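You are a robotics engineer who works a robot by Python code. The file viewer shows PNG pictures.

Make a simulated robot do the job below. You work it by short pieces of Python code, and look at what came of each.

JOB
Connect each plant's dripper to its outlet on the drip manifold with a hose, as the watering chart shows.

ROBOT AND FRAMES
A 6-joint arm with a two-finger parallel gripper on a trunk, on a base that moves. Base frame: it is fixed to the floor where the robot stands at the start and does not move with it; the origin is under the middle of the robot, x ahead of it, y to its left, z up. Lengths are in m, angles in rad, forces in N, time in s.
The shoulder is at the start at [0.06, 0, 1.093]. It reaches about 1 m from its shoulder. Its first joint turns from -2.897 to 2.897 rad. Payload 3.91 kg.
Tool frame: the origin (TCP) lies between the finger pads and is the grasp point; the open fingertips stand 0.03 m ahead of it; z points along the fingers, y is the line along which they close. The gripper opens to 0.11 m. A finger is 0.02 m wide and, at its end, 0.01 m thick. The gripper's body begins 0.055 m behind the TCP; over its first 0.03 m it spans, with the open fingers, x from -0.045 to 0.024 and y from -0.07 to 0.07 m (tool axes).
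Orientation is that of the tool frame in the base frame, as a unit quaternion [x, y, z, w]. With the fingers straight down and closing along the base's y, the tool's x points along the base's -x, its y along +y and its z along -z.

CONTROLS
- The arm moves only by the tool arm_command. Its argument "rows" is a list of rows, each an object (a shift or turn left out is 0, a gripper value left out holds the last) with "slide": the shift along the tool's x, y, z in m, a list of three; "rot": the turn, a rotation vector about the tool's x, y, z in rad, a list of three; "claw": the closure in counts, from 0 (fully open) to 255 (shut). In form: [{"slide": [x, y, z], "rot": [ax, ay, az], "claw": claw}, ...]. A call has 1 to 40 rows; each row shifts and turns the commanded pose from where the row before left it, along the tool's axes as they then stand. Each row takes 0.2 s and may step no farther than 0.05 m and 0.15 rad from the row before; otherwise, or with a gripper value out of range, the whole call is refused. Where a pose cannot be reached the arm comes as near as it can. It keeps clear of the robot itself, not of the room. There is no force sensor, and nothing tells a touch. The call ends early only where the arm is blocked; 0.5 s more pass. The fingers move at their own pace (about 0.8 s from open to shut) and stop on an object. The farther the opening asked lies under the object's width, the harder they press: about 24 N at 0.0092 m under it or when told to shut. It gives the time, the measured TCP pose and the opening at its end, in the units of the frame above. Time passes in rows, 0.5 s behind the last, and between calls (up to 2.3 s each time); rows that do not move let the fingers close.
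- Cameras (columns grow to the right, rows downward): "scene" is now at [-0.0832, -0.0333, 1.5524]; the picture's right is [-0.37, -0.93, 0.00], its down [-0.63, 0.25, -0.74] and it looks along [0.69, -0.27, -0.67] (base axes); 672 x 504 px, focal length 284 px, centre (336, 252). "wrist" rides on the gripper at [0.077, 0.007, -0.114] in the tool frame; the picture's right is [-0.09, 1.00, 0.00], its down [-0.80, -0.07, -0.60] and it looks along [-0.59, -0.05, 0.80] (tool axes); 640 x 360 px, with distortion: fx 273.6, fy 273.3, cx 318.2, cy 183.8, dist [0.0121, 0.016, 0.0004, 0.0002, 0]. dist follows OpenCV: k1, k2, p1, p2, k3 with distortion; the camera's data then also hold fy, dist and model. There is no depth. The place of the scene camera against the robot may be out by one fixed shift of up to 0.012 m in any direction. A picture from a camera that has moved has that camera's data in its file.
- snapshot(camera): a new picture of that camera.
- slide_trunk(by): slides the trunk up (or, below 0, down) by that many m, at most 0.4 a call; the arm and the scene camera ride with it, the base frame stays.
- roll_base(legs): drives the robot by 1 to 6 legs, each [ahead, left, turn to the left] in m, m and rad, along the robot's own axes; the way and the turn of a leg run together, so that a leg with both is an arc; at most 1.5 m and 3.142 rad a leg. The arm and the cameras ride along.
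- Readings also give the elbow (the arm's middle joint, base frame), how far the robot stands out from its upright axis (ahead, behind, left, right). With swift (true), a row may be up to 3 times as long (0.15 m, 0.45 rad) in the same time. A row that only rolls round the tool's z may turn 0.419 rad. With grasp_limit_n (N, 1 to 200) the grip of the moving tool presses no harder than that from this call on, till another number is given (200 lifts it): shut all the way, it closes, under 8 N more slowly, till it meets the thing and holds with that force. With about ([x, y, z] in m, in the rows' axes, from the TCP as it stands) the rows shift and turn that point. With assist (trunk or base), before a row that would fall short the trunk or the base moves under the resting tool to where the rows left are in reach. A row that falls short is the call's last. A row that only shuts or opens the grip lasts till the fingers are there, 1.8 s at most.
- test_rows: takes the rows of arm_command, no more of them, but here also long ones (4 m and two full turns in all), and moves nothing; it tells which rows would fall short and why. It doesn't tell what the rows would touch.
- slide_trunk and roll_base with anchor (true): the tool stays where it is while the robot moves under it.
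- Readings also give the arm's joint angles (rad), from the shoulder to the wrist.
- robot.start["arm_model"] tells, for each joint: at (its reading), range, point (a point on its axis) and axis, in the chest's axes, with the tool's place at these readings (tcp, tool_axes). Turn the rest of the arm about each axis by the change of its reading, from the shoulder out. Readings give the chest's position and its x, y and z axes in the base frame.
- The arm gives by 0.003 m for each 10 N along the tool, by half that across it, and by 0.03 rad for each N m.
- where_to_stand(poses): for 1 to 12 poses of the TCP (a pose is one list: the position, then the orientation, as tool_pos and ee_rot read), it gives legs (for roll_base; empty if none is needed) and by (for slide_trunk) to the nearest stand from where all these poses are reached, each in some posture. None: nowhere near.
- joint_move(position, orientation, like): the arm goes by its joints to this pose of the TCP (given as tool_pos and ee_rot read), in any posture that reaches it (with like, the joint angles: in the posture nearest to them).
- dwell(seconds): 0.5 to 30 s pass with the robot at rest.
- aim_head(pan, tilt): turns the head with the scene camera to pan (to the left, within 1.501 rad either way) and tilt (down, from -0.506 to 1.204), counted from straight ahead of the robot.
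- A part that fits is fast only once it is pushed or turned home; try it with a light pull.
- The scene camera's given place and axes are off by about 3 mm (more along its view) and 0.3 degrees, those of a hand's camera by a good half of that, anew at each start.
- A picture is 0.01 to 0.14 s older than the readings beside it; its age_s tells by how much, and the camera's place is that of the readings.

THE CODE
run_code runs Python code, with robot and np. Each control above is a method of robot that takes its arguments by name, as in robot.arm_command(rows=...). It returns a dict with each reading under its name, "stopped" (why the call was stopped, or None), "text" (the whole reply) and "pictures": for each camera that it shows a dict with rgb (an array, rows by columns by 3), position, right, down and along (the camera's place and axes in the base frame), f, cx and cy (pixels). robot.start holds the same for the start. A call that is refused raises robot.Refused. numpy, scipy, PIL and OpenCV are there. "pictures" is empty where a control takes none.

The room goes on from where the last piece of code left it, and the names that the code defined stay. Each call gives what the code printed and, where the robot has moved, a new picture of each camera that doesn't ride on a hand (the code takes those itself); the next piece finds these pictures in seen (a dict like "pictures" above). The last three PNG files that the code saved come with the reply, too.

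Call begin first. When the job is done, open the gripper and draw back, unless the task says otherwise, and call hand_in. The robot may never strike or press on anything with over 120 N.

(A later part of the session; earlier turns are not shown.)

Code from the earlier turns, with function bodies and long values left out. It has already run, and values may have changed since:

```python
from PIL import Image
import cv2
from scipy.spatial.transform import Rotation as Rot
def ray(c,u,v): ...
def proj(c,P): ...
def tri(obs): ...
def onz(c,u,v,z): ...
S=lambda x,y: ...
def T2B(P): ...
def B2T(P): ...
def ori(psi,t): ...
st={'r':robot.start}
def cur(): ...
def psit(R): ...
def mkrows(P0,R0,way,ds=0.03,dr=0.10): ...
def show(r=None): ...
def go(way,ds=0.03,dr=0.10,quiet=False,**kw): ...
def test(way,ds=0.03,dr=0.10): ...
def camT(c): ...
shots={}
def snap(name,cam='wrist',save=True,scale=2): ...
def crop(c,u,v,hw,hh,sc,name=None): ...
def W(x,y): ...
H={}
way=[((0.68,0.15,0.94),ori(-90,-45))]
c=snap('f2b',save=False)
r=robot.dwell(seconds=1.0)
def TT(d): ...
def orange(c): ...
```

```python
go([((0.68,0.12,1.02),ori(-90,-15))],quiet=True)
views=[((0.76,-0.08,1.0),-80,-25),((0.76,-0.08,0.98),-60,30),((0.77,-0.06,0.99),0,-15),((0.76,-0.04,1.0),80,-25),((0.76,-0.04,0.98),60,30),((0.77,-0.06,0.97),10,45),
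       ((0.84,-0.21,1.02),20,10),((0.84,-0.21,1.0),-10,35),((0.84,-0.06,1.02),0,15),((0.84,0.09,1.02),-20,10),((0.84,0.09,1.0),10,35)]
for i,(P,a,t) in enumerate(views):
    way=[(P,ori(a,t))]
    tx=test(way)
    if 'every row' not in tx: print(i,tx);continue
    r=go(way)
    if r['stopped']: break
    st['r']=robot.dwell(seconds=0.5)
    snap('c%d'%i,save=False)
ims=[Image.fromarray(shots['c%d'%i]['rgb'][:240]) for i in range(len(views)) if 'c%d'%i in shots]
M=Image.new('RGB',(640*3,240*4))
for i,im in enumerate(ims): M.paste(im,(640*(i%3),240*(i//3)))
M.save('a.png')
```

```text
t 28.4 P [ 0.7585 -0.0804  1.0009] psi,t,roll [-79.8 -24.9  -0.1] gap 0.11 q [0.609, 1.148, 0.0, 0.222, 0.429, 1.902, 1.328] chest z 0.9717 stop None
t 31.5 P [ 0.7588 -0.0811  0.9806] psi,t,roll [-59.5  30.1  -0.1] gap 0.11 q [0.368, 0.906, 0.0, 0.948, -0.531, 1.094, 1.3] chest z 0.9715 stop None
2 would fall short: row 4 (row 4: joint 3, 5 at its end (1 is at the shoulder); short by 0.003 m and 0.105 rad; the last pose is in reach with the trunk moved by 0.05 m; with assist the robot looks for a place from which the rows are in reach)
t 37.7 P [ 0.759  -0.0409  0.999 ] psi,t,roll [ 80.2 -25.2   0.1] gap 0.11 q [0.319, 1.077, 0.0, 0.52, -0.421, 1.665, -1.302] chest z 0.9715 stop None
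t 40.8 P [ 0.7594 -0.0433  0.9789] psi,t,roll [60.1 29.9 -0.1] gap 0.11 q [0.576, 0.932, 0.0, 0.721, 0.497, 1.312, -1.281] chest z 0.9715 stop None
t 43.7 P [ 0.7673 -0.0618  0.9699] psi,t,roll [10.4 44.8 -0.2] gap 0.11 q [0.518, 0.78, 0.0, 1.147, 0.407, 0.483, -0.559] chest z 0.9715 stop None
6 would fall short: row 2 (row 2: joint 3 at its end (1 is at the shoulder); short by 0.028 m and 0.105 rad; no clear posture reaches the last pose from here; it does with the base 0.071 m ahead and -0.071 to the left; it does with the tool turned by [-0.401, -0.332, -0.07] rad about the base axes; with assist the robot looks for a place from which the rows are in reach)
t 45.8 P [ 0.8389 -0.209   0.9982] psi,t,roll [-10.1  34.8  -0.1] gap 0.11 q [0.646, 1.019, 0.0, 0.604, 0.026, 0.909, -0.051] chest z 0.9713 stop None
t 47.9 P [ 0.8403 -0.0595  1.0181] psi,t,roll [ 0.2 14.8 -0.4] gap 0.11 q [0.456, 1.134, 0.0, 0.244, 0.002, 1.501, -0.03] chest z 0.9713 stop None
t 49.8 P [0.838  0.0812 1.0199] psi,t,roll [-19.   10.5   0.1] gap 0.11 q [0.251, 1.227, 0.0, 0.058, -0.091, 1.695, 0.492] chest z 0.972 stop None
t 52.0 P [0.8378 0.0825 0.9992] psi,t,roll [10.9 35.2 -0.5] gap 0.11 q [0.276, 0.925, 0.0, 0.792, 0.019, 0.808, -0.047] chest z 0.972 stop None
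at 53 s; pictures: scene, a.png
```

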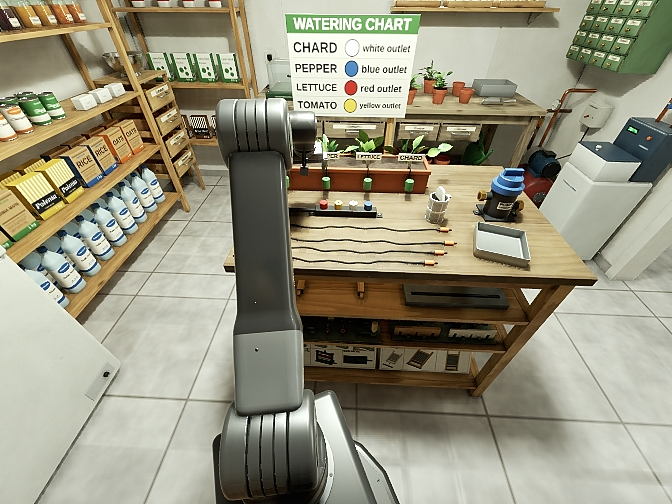

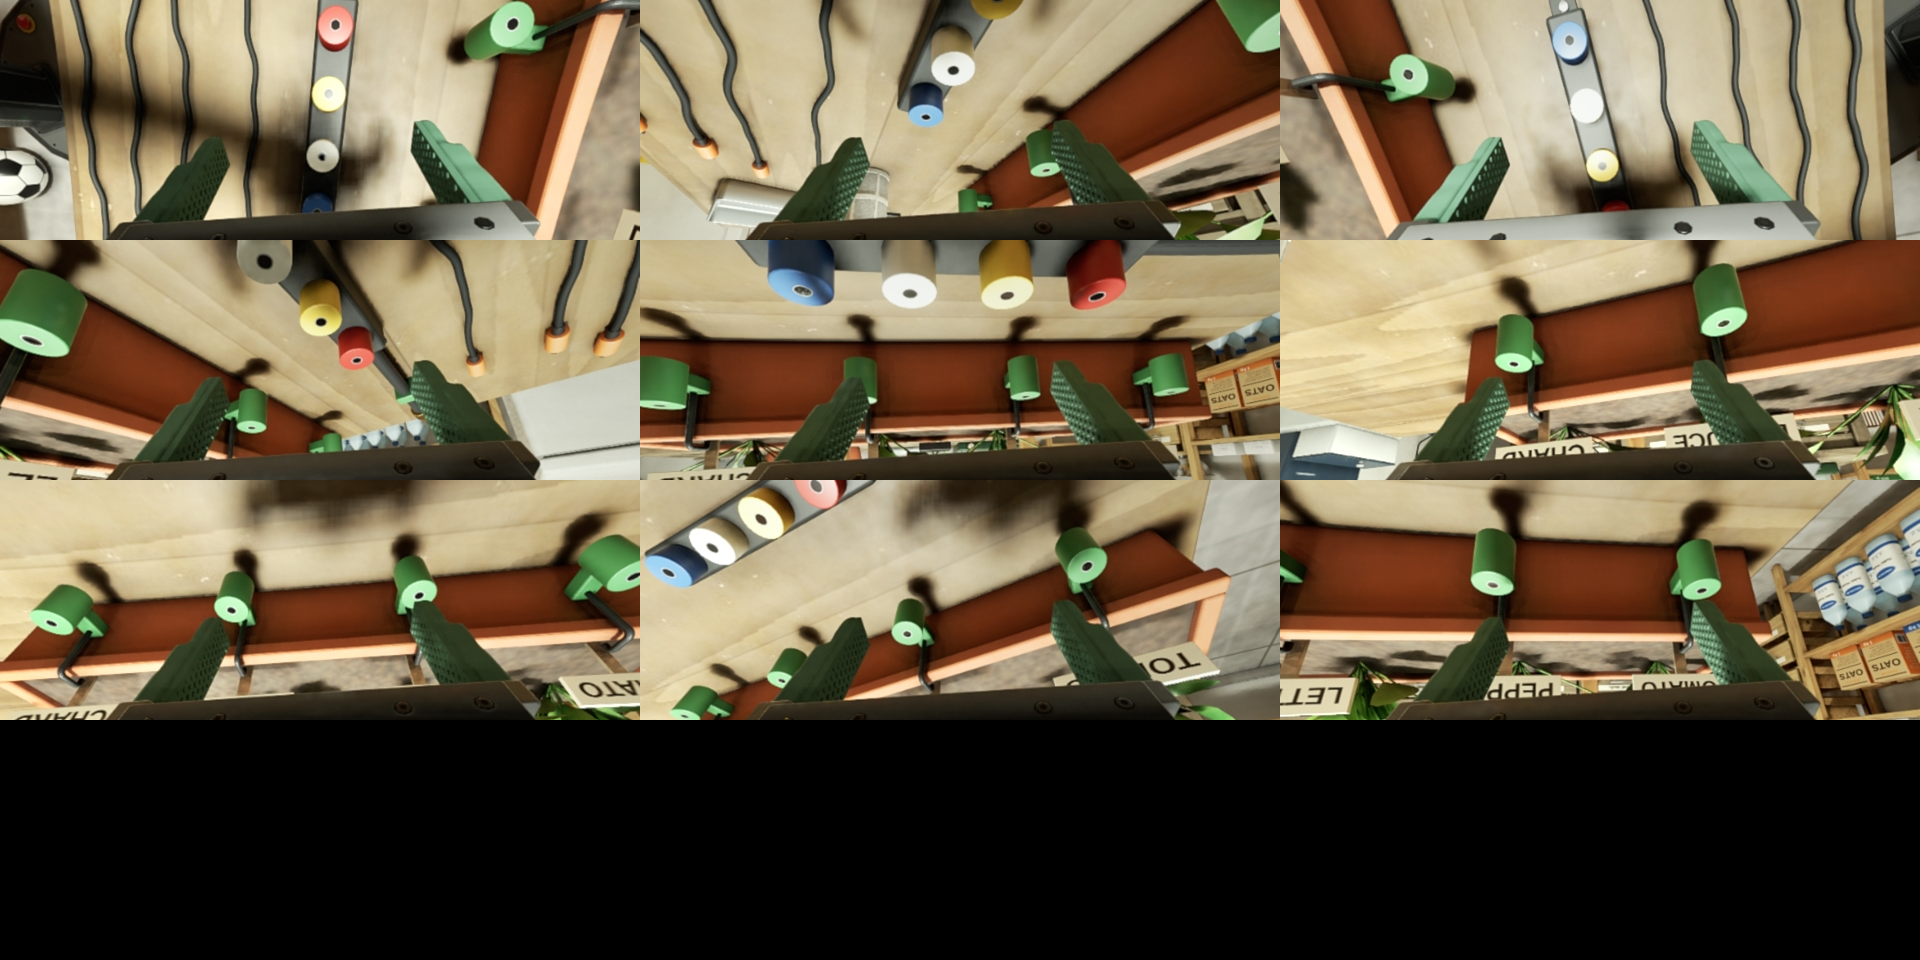

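```python
def rect(c,P,half=0.02,res=0.00025):
    n=int(2*half/res)+1;g=np.linspace(-half,half,n)
    XX,YY=np.meshgrid(-g,-g,indexing='ij')
    pts=np.stack([P[0]+XX,P[1]+YY,np.full_like(XX,P[2])],-1).reshape(-1,3)
    uv=proj(c,pts).reshape(n,n,2).astype(np.float32)
    return cv2.remap(c['rgb'],uv[...,0],uv[...,1],cv2.INTER_CUBIC),g
def findhole(c,P):
    im,g=rect(c,P);gr=im.astype(np.float32).max(2)
    yy,xx=np.mgrid[-30:31,-30:31]*0.25;rr=np.hypot(xx,yy)
    k=np.where(rr<3.2,-1/(rr<3.2).sum(),0)+np.where((rr>4.2)&(rr<7),1/((rr>4.2)&(rr<7)).sum(),0)
    f=cv2.filter2D(gr,-1,k.astype(np.float32));m=len(g)//2;s=20
    sub=f[m-s:m+s+1,m-s:m+s+1];i,j=np.unravel_index(sub.argmax(),sub.shape)
    w=np.clip(sub-0.8*sub.max(),0,None);I,J=np.mgrid[:2*s+1,:2*s+1];w[np.hypot(I-i,J-j)>10]=0
    if w.sum()<=0: return proj(c,P),0,im
    i,j=(w*I).sum()/w.sum(),(w*J).sum()/w.sum()
    Q=P+np.array([-(i-s)*0.00025,-(j-s)*0.00025,0])
    im=im.copy();cv2.circle(im,(int(round(j-s+m)),int(round(i-s+m))),2,(255,0,255),-1)
    return proj(c,Q),sub.max(),im
vs=['v1','v2','v3']+['c%d'%i for i in range(11) if 'c%d'%i in shots]
ks=list(H);OB={};M=Image.new('RGB',(161*len(vs),161*8))
for a,n in enumerate(vs):
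    c=shots[n]
    for b,k in enumerate(ks):
        if (H[k]-c['position'])@c['along']<0.04: continue
        u,v=proj(c,H[k])
        if not(8<u<632 and 8<v<200): continue
        uv,sc,im=findhole(c,H[k])
        el=np.degrees(np.arcsin((c['position']-H[k])[2]/np.linalg.norm(c['position']-H[k])))
        ok=sc>35 and el>17
        if ok: OB[n,k]=uv
        else: cv2.line(im,(0,0),(40,40),(255,0,0),3)
        M.paste(Image.fromarray(im),(161*a,161*b))
M.save('a.png');print(vs,ks)
```

```text
['v1', 'v2', 'v3', 'c0', 'c1', 'c3', 'c4', 'c5', 'c7', 'c8', 'c9', 'c10'] ['blue', 'white', 'yellow', 'red', 'chard', 'lettuce', 'pepper', 'tomato']
at 53 s; pictures: a.png
```

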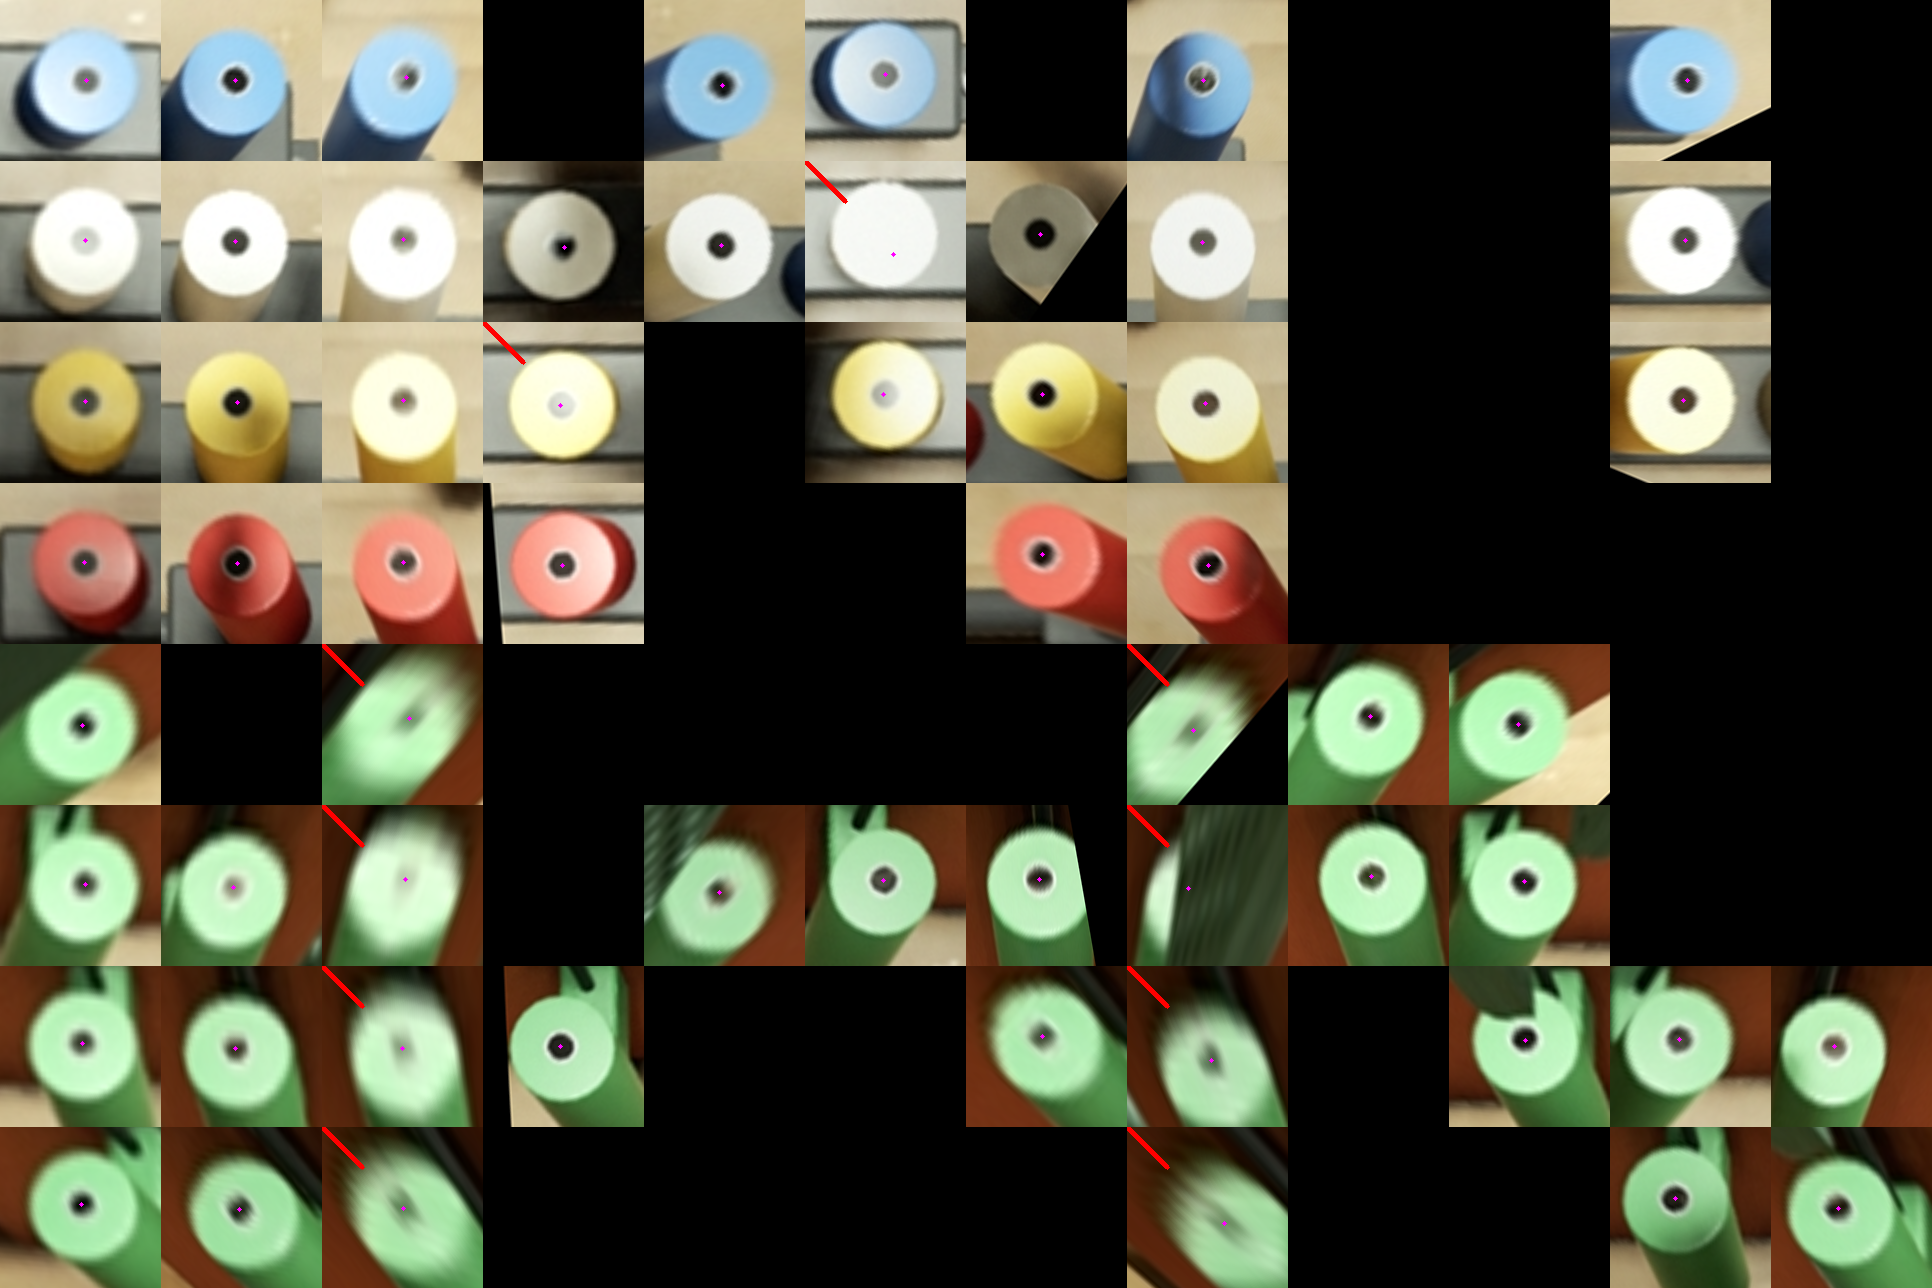

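```python
from scipy.optimize import least_squares
OB.pop(('c0','white'),None)
def adj(c,e,v=None):
    c=dict(c);R=np.stack([c['right'],c['down'],c['along']],1)
    U,_,Vt=np.linalg.svd(R);R=U@Vt
    Pp=c['position']+R@e[:3];R=R@Rot.from_rotvec(e[3:]).as_matrix()
    if v is not None:
        Pt=c['tool'][0];D=Rot.from_rotvec(v[3:]).as_matrix()
        Pp=Pt+D@(Pp-Pt)+v[:3];R=D@R
    c['position']=Pp;c['right'],c['down'],c['along']=R.T
    return c
def res(x):
    e=x[:6];Hh=x[6:30].reshape(8,3);V=x[30:].reshape(-1,6)
    cs={n:adj(shots[n],e,V[i]) for i,n in enumerate(vs)}
    o=[(proj(cs[n],Hh[ks.index(k)])-uv)/0.25 for (n,k),uv in OB.items()]
    return np.concatenate(o+[e[:3]/0.0015,e[3:]/0.003,(V[:,:3]/0.0005).ravel(),(V[:,3:]/0.002).ravel()])
x0=np.concatenate([np.zeros(6),np.array([H[k] for k in ks]).ravel(),np.zeros(6*len(vs))])
sol=least_squares(res,x0,x_scale=0.001)
x=sol.x;E=x[:6];print('E',E*1000);cov=np.linalg.inv(sol.jac.T@sol.jac);print('sd',np.sqrt(np.diag(cov))[:12]*1000)
for i,k in enumerate(ks): H[k]=x[6+3*i:9+3*i];print(k,H[k])
print((x[30:].reshape(-1,6)*1000).round(1))
print('px rms',np.sqrt(np.mean((sol.fun[:2*len(OB)]*.25)**2)))
print([np.linalg.norm(H[a]-H[b]) for a,b in zip(ks[:-1],ks[1:])])
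```

```text
E [ 0.6423  0.3295 -1.9222  0.649   3.1136 -1.8307]
sd [0.3779 0.526  0.4227 1.7695 1.4813 1.4677 0.3038 0.3273 0.5163 0.2704 0.2713 0.4953]
blue [ 0.7605 -0.1319  0.9103]
white [ 0.7601 -0.0816  0.9104]
yellow [ 0.7598 -0.0316  0.9104]
red [0.7595 0.0184 0.9102]
chard [ 0.8765 -0.2809  0.9354]
lettuce [ 0.8752 -0.1308  0.9356]
pepper [0.8746 0.0191 0.9353]
tomato [0.8744 0.17   0.9344]
[[ 0.2  0.7  0.4  2.4 -1.1 -0.4]
 [-0.  -0.8  0.5 -1.5  0.3 -0.8]
 [ 0.2  0.5 -0.6  0.6  0.1  1. ]
 [-0.1  0.4  0.   0.5  0.1  0.8]
 [ 0.3 -0.   0.2 -0.3 -0.7 -0. ]
 [-0.2  0.6 -0.2  0.7  0.2  1.9]
 [-0.7 -0.3 -0.3 -1.3  1.1  0.7]
 [ 0.  -0.5  0.2 -0.1 -0.  -0.1]
 [-0.   0.2 -0.5  1.   0.3 -0.2]
 [ 0.  -0.4  0.4 -0.9 -0.3 -1.5]
 [-0.1  0.2 -0.4  0.1  0.2  1. ]
 [ 0.4 -0.6  0.3 -0.7 -0.6 -0.7]]
px rms 0.07809529272858357
[np.float64(0.05027280398886941), np.float64(0.04999475067089619), np.float64(0.05002448173230418), np.float64(0.32229469812692185), np.float64(0.15007745896613192), np.float64(0.14995764048352955), np.float64(0.15084576788446608)]
at 53 s; pictures: none, as the robot has not moved
```

```python
def snap(name,cam='wrist',save=True,scale=2,flip=False):
    r=robot.snapshot(camera=cam);c=camT(r['pictures'][cam]);c['tool']=cur();c['q']=st['r']['joint angles']
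    if cam=='wrist': c=adj(c,E)
    shots[name]=c
    if save:
        im=Image.fromarray(c['rgb']);im=im.resize((im.width*scale,im.height*scale),Image.BICUBIC)
        (im.rotate(180) if flip else im).save(name+'.png')
    return c
def moveto(way,check=True,**kw):
    st['cmd']=cur()
    if check:
        tx=test(way)
        if 'every row' not in tx: raise RuntimeError(tx)
    r=go(way,**kw)
    if r['stopped']: raise RuntimeError('stopped')
    return r
def rel(d,ds=0.01,**kw):
    P,R=cur();st['cmd']=(P,R);return go([(P+np.array(d,float),R)],ds=ds,**kw)
def wait(s=0.5):
    st['r']=robot.dwell(seconds=s)
def fine(P,R,tol=0.0008,n=3):
    for i in range(n):
        Pc,Rc=cur()
        if np.linalg.norm(Pc-P)<tol and Rot.from_matrix(Rc.T@R).magnitude()<0.008: break
        moveto([(P,R)],check=False,quiet=True)
    show()
def claw(gap,**kw):
    v=int(round(255*(1-gap/0.11)))
    st['r']=robot.arm_command(rows=[{'claw':v}],**kw);show()
for n in ('f1','f2','f3','f4'): shots[n]=adj(shots[n],E)
print('speck2',TT({'f2':(476,208),'f3':(592,245),'f4':(437,130)}))
print('speck3',TT({'f2':(304,291),'f4':(264,234)}))
print('sl1',TT({'f1':(758,364),'f2':(656.5,346.5),'f4':(653,308)}))
print('sl3',TT({'f1':(539,301),'f2':(382,267),'f3':(502,311),'f4':(347,222)}))
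print('sl4',TT({'f1':(445,239),'f2':(267,188),'f3':(382,229),'f4':(172,116)}))
moveto([((0.74,0.10,1.03),ori(0,20)),((0.68,0.13,1.0),ori(-90,-20)),((0.681,0.145,0.93),ori(-90,-45))])
claw(0.016);snap('g1')
claw(0.04);snap('g2');
```

```text
speck2 (array([0.61  , 0.2285, 0.8557]), [[-0.4, -0.1], [0.5, 0.4], [-0.2, -0.4]])
speck3 (array([0.5365, 0.1969, 0.8572]), [[-0.1, -0.0], [0.1, -0.0]])
sl1 (array([0.6829, 0.1599, 0.8665]), [[1.2, -0.3], [-0.8, 0.9], [-0.7, -0.5]])
sl3 (array([0.5743, 0.2004, 0.8668]), [[0.8, -0.2], [-1.1, 0.9], [0.3, 0.1], [-0.5, -0.8]])
sl4 (array([0.5256, 0.2384, 0.8664]), [[1.1, -0.3], [-1.0, 1.0], [-0.1, 0.3], [-1.1, -1.2]])
t 58.2 P [0.6798 0.147  0.9301] psi,t,roll [-89.8 -45.3   0.1] gap 0.11 q [0.398, 0.909, 0.0, 0.962, 0.817, 1.339, 1.372] chest z 0.972 stop None
t 59.3 P [0.6804 0.1456 0.9294] psi,t,roll [-89.9 -45.3   0.4] gap 0.0164 q [0.4, 0.909, 0.0, 0.965, 0.819, 1.337, 1.367] chest z 0.9715 stop None
t 60.1 P [0.6807 0.1458 0.9295] psi,t,roll [-89.8 -44.9   0.1] gap 0.0404 q [0.398, 0.909, 0.0, 0.963, 0.813, 1.337, 1.372] chest z 0.9715 stop None
at 60 s; pictures: scene, g1.png, g2.png
```

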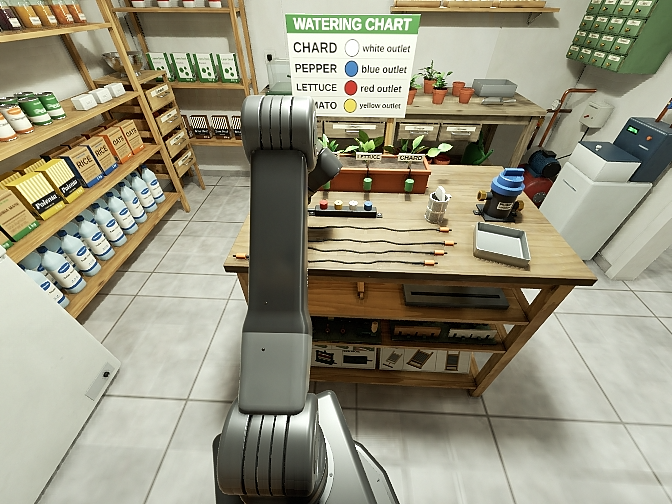

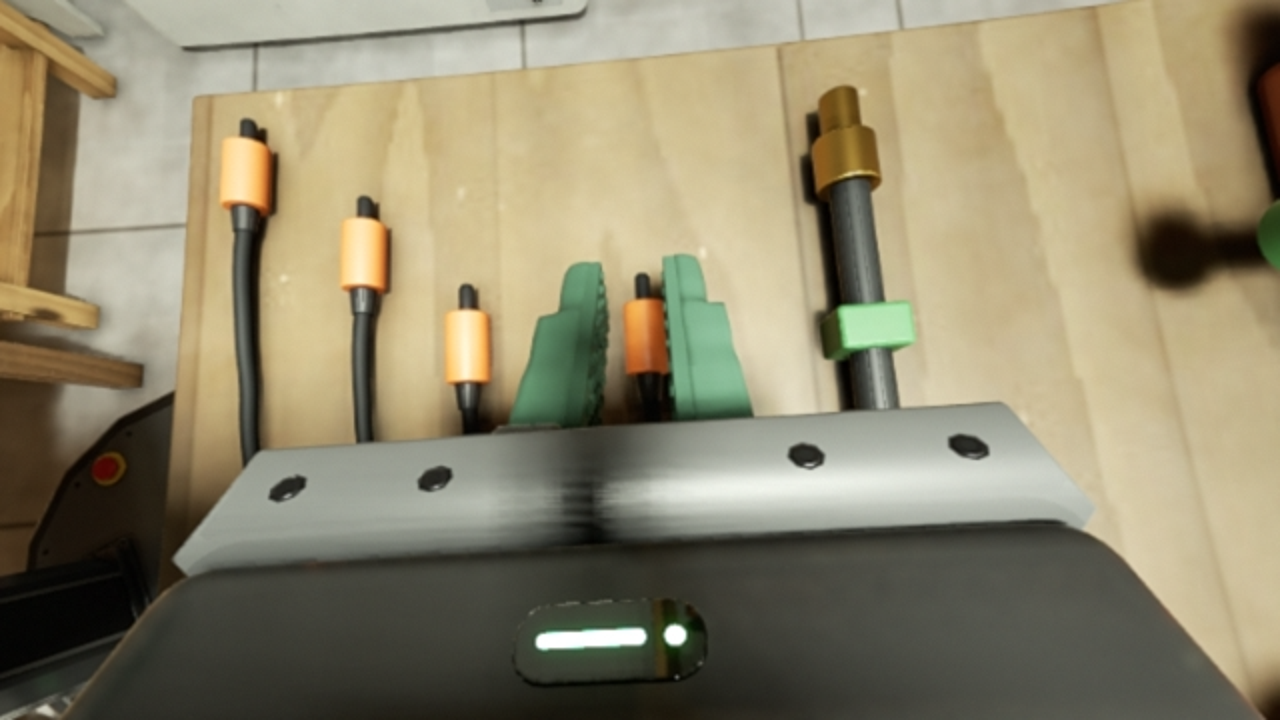

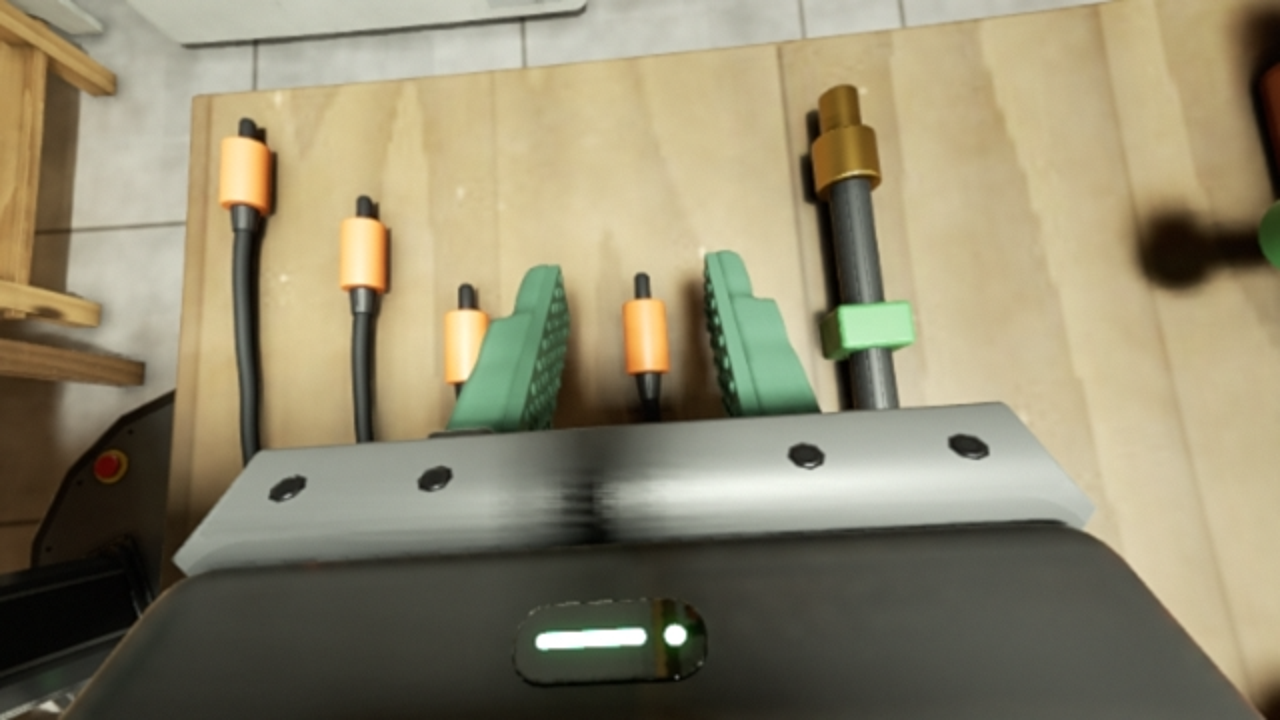

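```python
# camera in the tool frame
c0=dict(position=np.array([0.077,0.007,-0.114]))
al=[];
for n in vs[3:]:
    c=adj(shots[n],E);P,R=c['tool'];al.append(np.concatenate([R.T@(c['position']-P),R.T@c['right'],R.T@c['down'],R.T@c['along']]))
al=np.array(al);print(al.mean(0),al.std(0))
CT={k:shots['g2'][k] for k in('f','cx','cy','fy','dist')};m=al.mean(0)
CT.update(position=m[:3],right=m[3:6],down=m[6:9],along=m[9:])
def ony(c,u,v,y):
    o,d=ray(c,u,v);return o+d*(y-o[1])/d[1]
for q,y in [((441,276),-.055),((459,328),-.055),((830,244),.055),((822,298),.055)]: print(ony(CT,*W(*q),y))
def basis(a):
    e1=np.cross(a,[0.3,0.5,0.81]);e1/=np.linalg.norm(e1);return e1,np.cross(a,e1)
SR,SL,BL_,BR_=0.008,0.027,0.0135,0.0028
def sil(c,C,a,R=None,L=None):
    R=R or SR;L=L or SL
    o=c['position']-C;oa=o@a;w=o-oa*a;d=np.linalg.norm(w);e1=w/d;e2=np.cross(a,e1);ph=np.arccos(min(R/d,1))
    pts=[];nr=[]
    for sg in(-1,1):
        n=np.cos(ph)*e1+sg*np.sin(ph)*e2
        for s in np.linspace(-.4,.4,9): pts.append(C+s*L*a+R*n);nr.append(n)
    for sg in(-1,1):
        vis=sg*oa>L/2
        for th in np.linspace(-1,1,9):
            an=(np.pi+th*(np.pi-ph)*0.7) if vis else th*ph*0.7
            n=np.cos(an)*e1+np.sin(an)*e2
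            pts.append(C+sg*L/2*a+R*n);nr.append(sg*(a-(a@o)*o/(o@o)))
    pts=np.array(pts);nr=np.array(nr)
    uv=proj(c,pts);n2=proj(c,pts+1e-4*nr)-uv
    return uv,n2/np.linalg.norm(n2,axis=1,keepdims=True)
from scipy.ndimage import map_coordinates
def ochan(c):
    a=c['rgb'].astype(float);return (a[...,0]-0.6*a[...,1]-0.4*a[...,2])
def fitsl(cs,C,a,prior=None,free=False,srch=(5,3,2,2),use=None):
    C=np.array(C,float);a=np.array(a,float);a/=np.linalg.norm(a);R,L=SR,SL
    chs=[ochan(c) for c in cs]
    for sr in srch:
        tg=[]
        for c,ch in zip(cs,chs):
            uv,n=sil(c,C,a,R,L);s=np.arange(-sr-1,sr+1.01,0.25)
            pp=uv[:,None]+s[None,:,None]*n[:,None]
            pr=map_coordinates(ch,[pp[...,1],pp[...,0]],order=3,mode='nearest')
            g=pr[:,:-8]-pr[:,8:];i=g.argmax(1);wt=np.clip(g.max(1)/25,0,1)
            if use is not None: wt=wt*use
            tg.append((uv+s[4:-4][i][:,None]*n,n,wt))
        e1,e2=basis(a)
        def un(x):
            aa=a+x[3]*e1+x[4]*e2;return C+x[:3],aa/np.linalg.norm(aa),R+(x[5] if free else 0),L+(x[6] if free else 0)
        def rs(x):
            Cc,aa,Rr,Ll=un(x)
            o=[((sil(c,Cc,aa,Rr,Ll)[0]-t)*n).sum(1)*wt/0.5 for c,(t,n,wt) in zip(cs,tg)]
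            if prior: o.append(np.array(prior(Cc,aa)))
            o.append(x[5:]*10)
            return np.concatenate(o)
        so=least_squares(rs,np.zeros(7),x_scale=[1e-3]*3+[.03]*2+[1e-3]*2,loss='soft_l1')
        C,a,R,L=un(so.x)
    if free: print('R,L',R,L)
    return C,a,np.sqrt(np.mean(so.fun**2))*0.5
def drawsl(c,C,a,hw=45,sc=8,extra=[]):
    u,v=proj(c,C+a*0.007);u0,v0=int(u-hw),int(v-hw)
    im=np.array(Image.fromarray(c['rgb']).crop((u0,v0,u0+2*hw,v0+2*hw)).resize((2*hw*sc,2*hw*sc),Image.BICUBIC))
    f=lambda q:(int(round((q[0]-u0+.5)*sc-.5)),int(round((q[1]-v0+.5)*sc-.5)))
    for q in sil(c,C,a)[0]: cv2.circle(im,f(q),2,(0,0,255),-1)
    tc=C+a*(SL/2+BL_-BR_);q=proj(c,tc);rr=BR_*c['f']/((tc-c['position'])@c['along'])
    cv2.circle(im,f(q),int(rr*sc),(0,255,0),1)
    for P in extra: cv2.circle(im,f(proj(c,P)),2,(255,0,255),-1)
    return Image.fromarray(im)
def row(ims,name='a.png'):
    M=Image.new('RGB',(sum(i.width for i in ims),max(i.height for i in ims)));x=0
    for i in ims: M.paste(i,(x,0));x+=i.width
    M.save(name)
cs=[shots[n] for n in('f1','f2','f4','g2')]
C,a,e=fitsl(cs,[0.6829,0.16,0.8665],[0,1,0],free=True);print(C,a,e)
row([drawsl(c,C,a,30,8) for c in cs])
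cs=[shots[n] for n in('f1','f3','f4','g2')]
print(fitsl(cs,[0.5743,0.2004,0.8665],[0,1,0],free=True))
```

```text
[ 0.0777  0.0081 -0.116  -0.0853  0.9963 -0.0016 -0.8012 -0.0696 -0.5943 -0.5923 -0.0494  0.8042] [0.001  0.0007 0.001  0.0011 0.0001 0.0015 0.0007 0.0014 0.001  0.0009 0.0013 0.0007]
[ 0.0093 -0.055   0.029 ]
[-0.0091 -0.055   0.0295]
[0.0124 0.055  0.0229]
[-0.0045  0.055   0.0235]
R,L 0.007937404673944192 0.025679349481961083
[0.6831 0.1603 0.8665] [-0.0075  1.      0.001 ] 0.7671868861781742
R,L 0.008055037134278534 0.025441009120546417
(array([0.5743, 0.2001, 0.8673]), array([0.0297, 0.9969, 0.073 ]), np.float64(0.8280338954090716))
at 60 s; pictures: a.png
```

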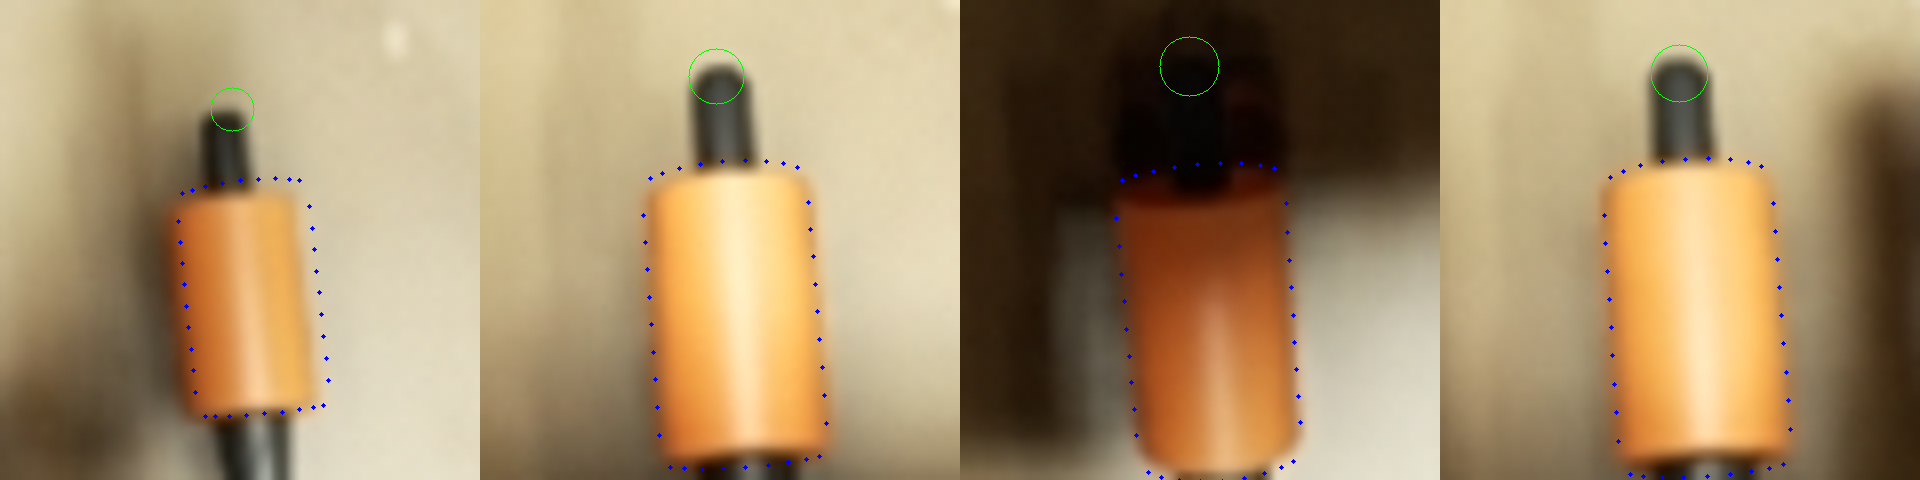

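```python
SL=0.026;BL_=0.012
C1=np.array([0.6828,0.1603,0.8662]);a1=np.array([0,1.,0])
Rg=ori(-90,-45)
Pg=C1-0.017*a1+[0,0,0.0205]
moveto([(Pg+[0,0,0.012],Rg)],ds=0.015)
c=snap('g3',save=False)
C,a,e=fitsl([c],C1,a1,prior=lambda C,a:[(C[2]-0.866)/0.001,a[2]/0.03]);print(C,a,e)
i1=drawsl(c,C,a,60,6)
moveto([(Pg,Rg)],ds=0.004)
c=snap('g4',save=False)
C,a,e=fitsl([c],C1,a1,prior=lambda C,a:[(C[2]-0.866)/0.001,a[2]/0.03]);print(C,a,e)
row([i1,drawsl(c,C,a,60,6)])
```

```text
t 61.2 P [0.6821 0.143  0.899 ] psi,t,roll [-89.8 -45.1   0.1] gap 0.0404 q [0.403, 0.953, 0.0, 0.97, 0.824, 1.306, 1.328] chest z 0.9715 stop None
[0.6825 0.16   0.8655] [0.0042 0.9969 0.0782] 0.4302193792037777
t 62.2 P [0.6845 0.1427 0.8884] psi,t,roll [-90.2 -45.4  -0.2] gap 0.0407 q [0.403, 0.97, 0.0, 0.974, 0.831, 1.292, 1.321] chest z 0.9717 stop None
[0.6827 0.1608 0.8648] [0.0009 0.9951 0.0988] 0.5559512396066
at 62 s; pictures: scene, a.png
```

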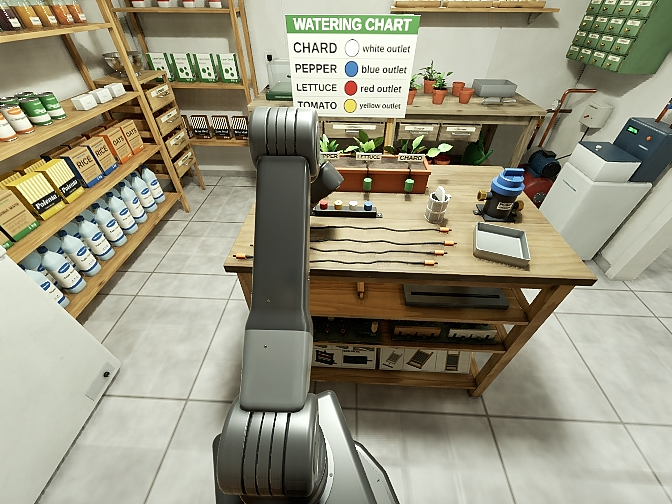

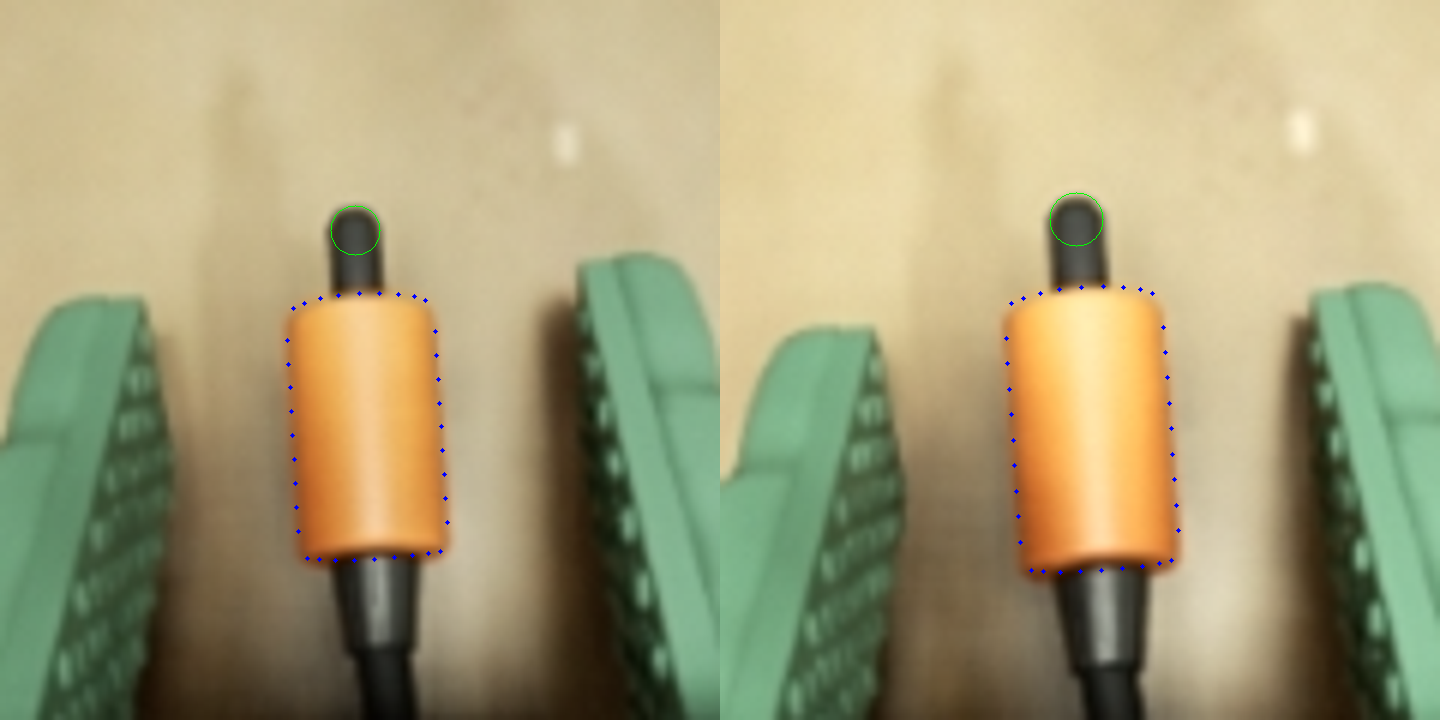

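```python
rel([-0.0005,0,-0.0015])
c5=snap('g5',save=False)
claw(0.0)
c6=snap('g6',save=False)
rel([0,0,0.04])
c7=snap('g7',save=False)
def intool(c):
    d=dict(CT);d['rgb']=c['rgb'];return d
b0=np.array([1,0,1])/2**.5;n0=np.array([-1,0,1])/2**.5
ims=[]
for c in(c5,c6,c7):
    C,a,e=fitsl([intool(c)],0.017*b0+0.021*n0,b0,prior=lambda C,a:[(C@n0-0.021)/0.002,a@n0/0.05]);print('b,n,y',C@b0,C@n0,C[1],'tilt',a@n0,a[1],e)
    ims.append(drawsl(intool(c),C,a,50,6))
row(ims)
```

```text
t 62.4 P [0.6846 0.1426 0.8883] psi,t,roll [-90.3 -45.5  -0. ] gap 0.0403 q [0.405, 0.97, 0.0, 0.976, 0.833, 1.29, 1.318] chest z 0.9716 stop None
t 63.4 P [0.6807 0.1426 0.8888] psi,t,roll [-90.3 -45.3   0. ] gap 0.0142 q [0.405, 0.967, 0.0, 0.979, 0.833, 1.288, 1.318] chest z 0.9707 stop None
t 64.7 P [0.6829 0.1436 0.9246] psi,t,roll [-90.3 -44.9  -0.1] gap 0.0142 q [0.4, 0.918, 0.0, 0.96, 0.813, 1.33, 1.372] chest z 0.9721 stop None
b,n,y 0.018128556023248192 0.024081506610339747 -0.0003716589409337157 tilt -0.12190504638901362 -0.0041693569308647385 0.49570782373425687
b,n,y 0.02071074690457284 0.027728623757926996 0.0003424480875233833 tilt -0.07144736460808093 0.00042529969471150937 0.6561285108234234
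b,n,y 0.02144681714966511 0.030158789785281522 0.00016976327716314331 tilt -0.011307781814256845 -0.010393783522278117 0.7987731829256793
at 65 s; pictures: scene, a.png
```

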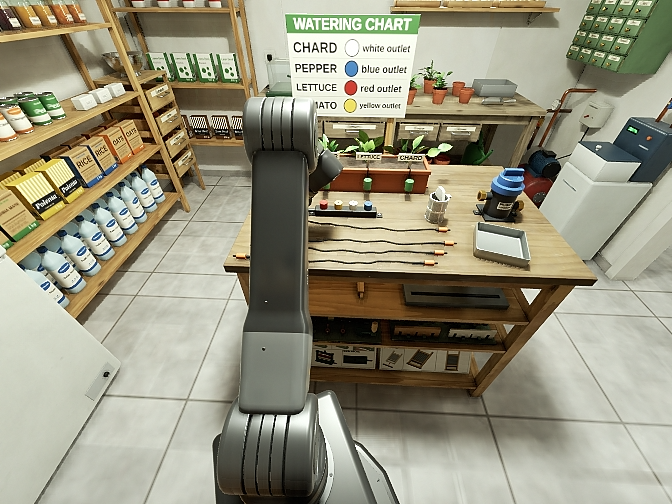

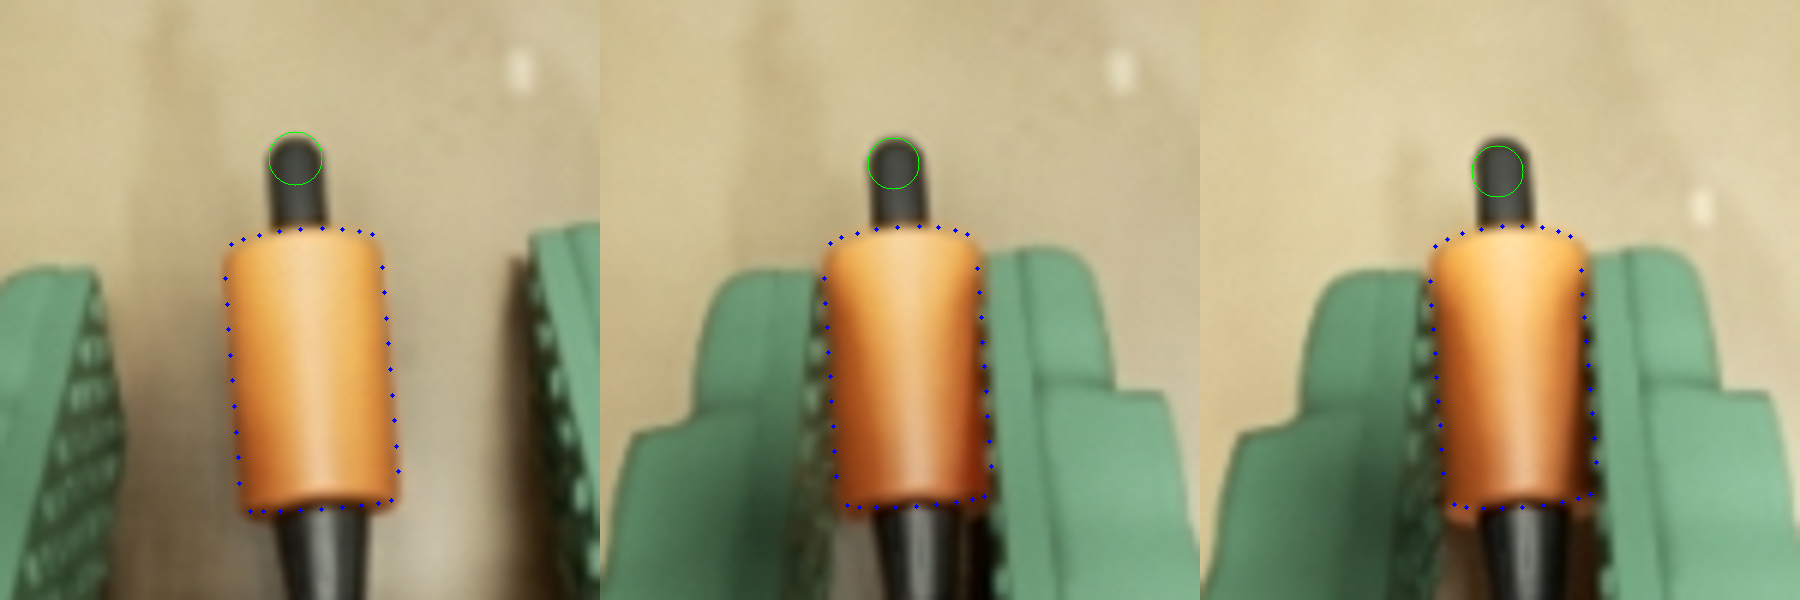

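```python
def scene(name='s.png',box=(230,120,490,290),sc=6):
    c=snap('sc',cam='scene',save=False)
    Image.fromarray(c['rgb']).crop(box).resize(((box[2]-box[0])*sc,(box[3]-box[1])*sc),Image.LANCZOS).save(name);return c
moveto([((0.69,0.11,1.0),ori(-90,-20)),((0.73,0.06,1.04),ori(-50,20)),((0.80,0.02,1.03),ori(0,45))],ds=0.02,dr=0.08)
snap('h1',flip=True);scene();
```

```text
t 71.7 P [0.8016 0.0179 1.0277] psi,t,roll [ 0.2 44.9 -0.2] gap 0.0148 q [0.332, 0.766, 0.0, 1.094, -0.145, 0.503, 0.192] chest z 0.9721 stop None
at 72 s; pictures: scene, h1.png, s.png
```

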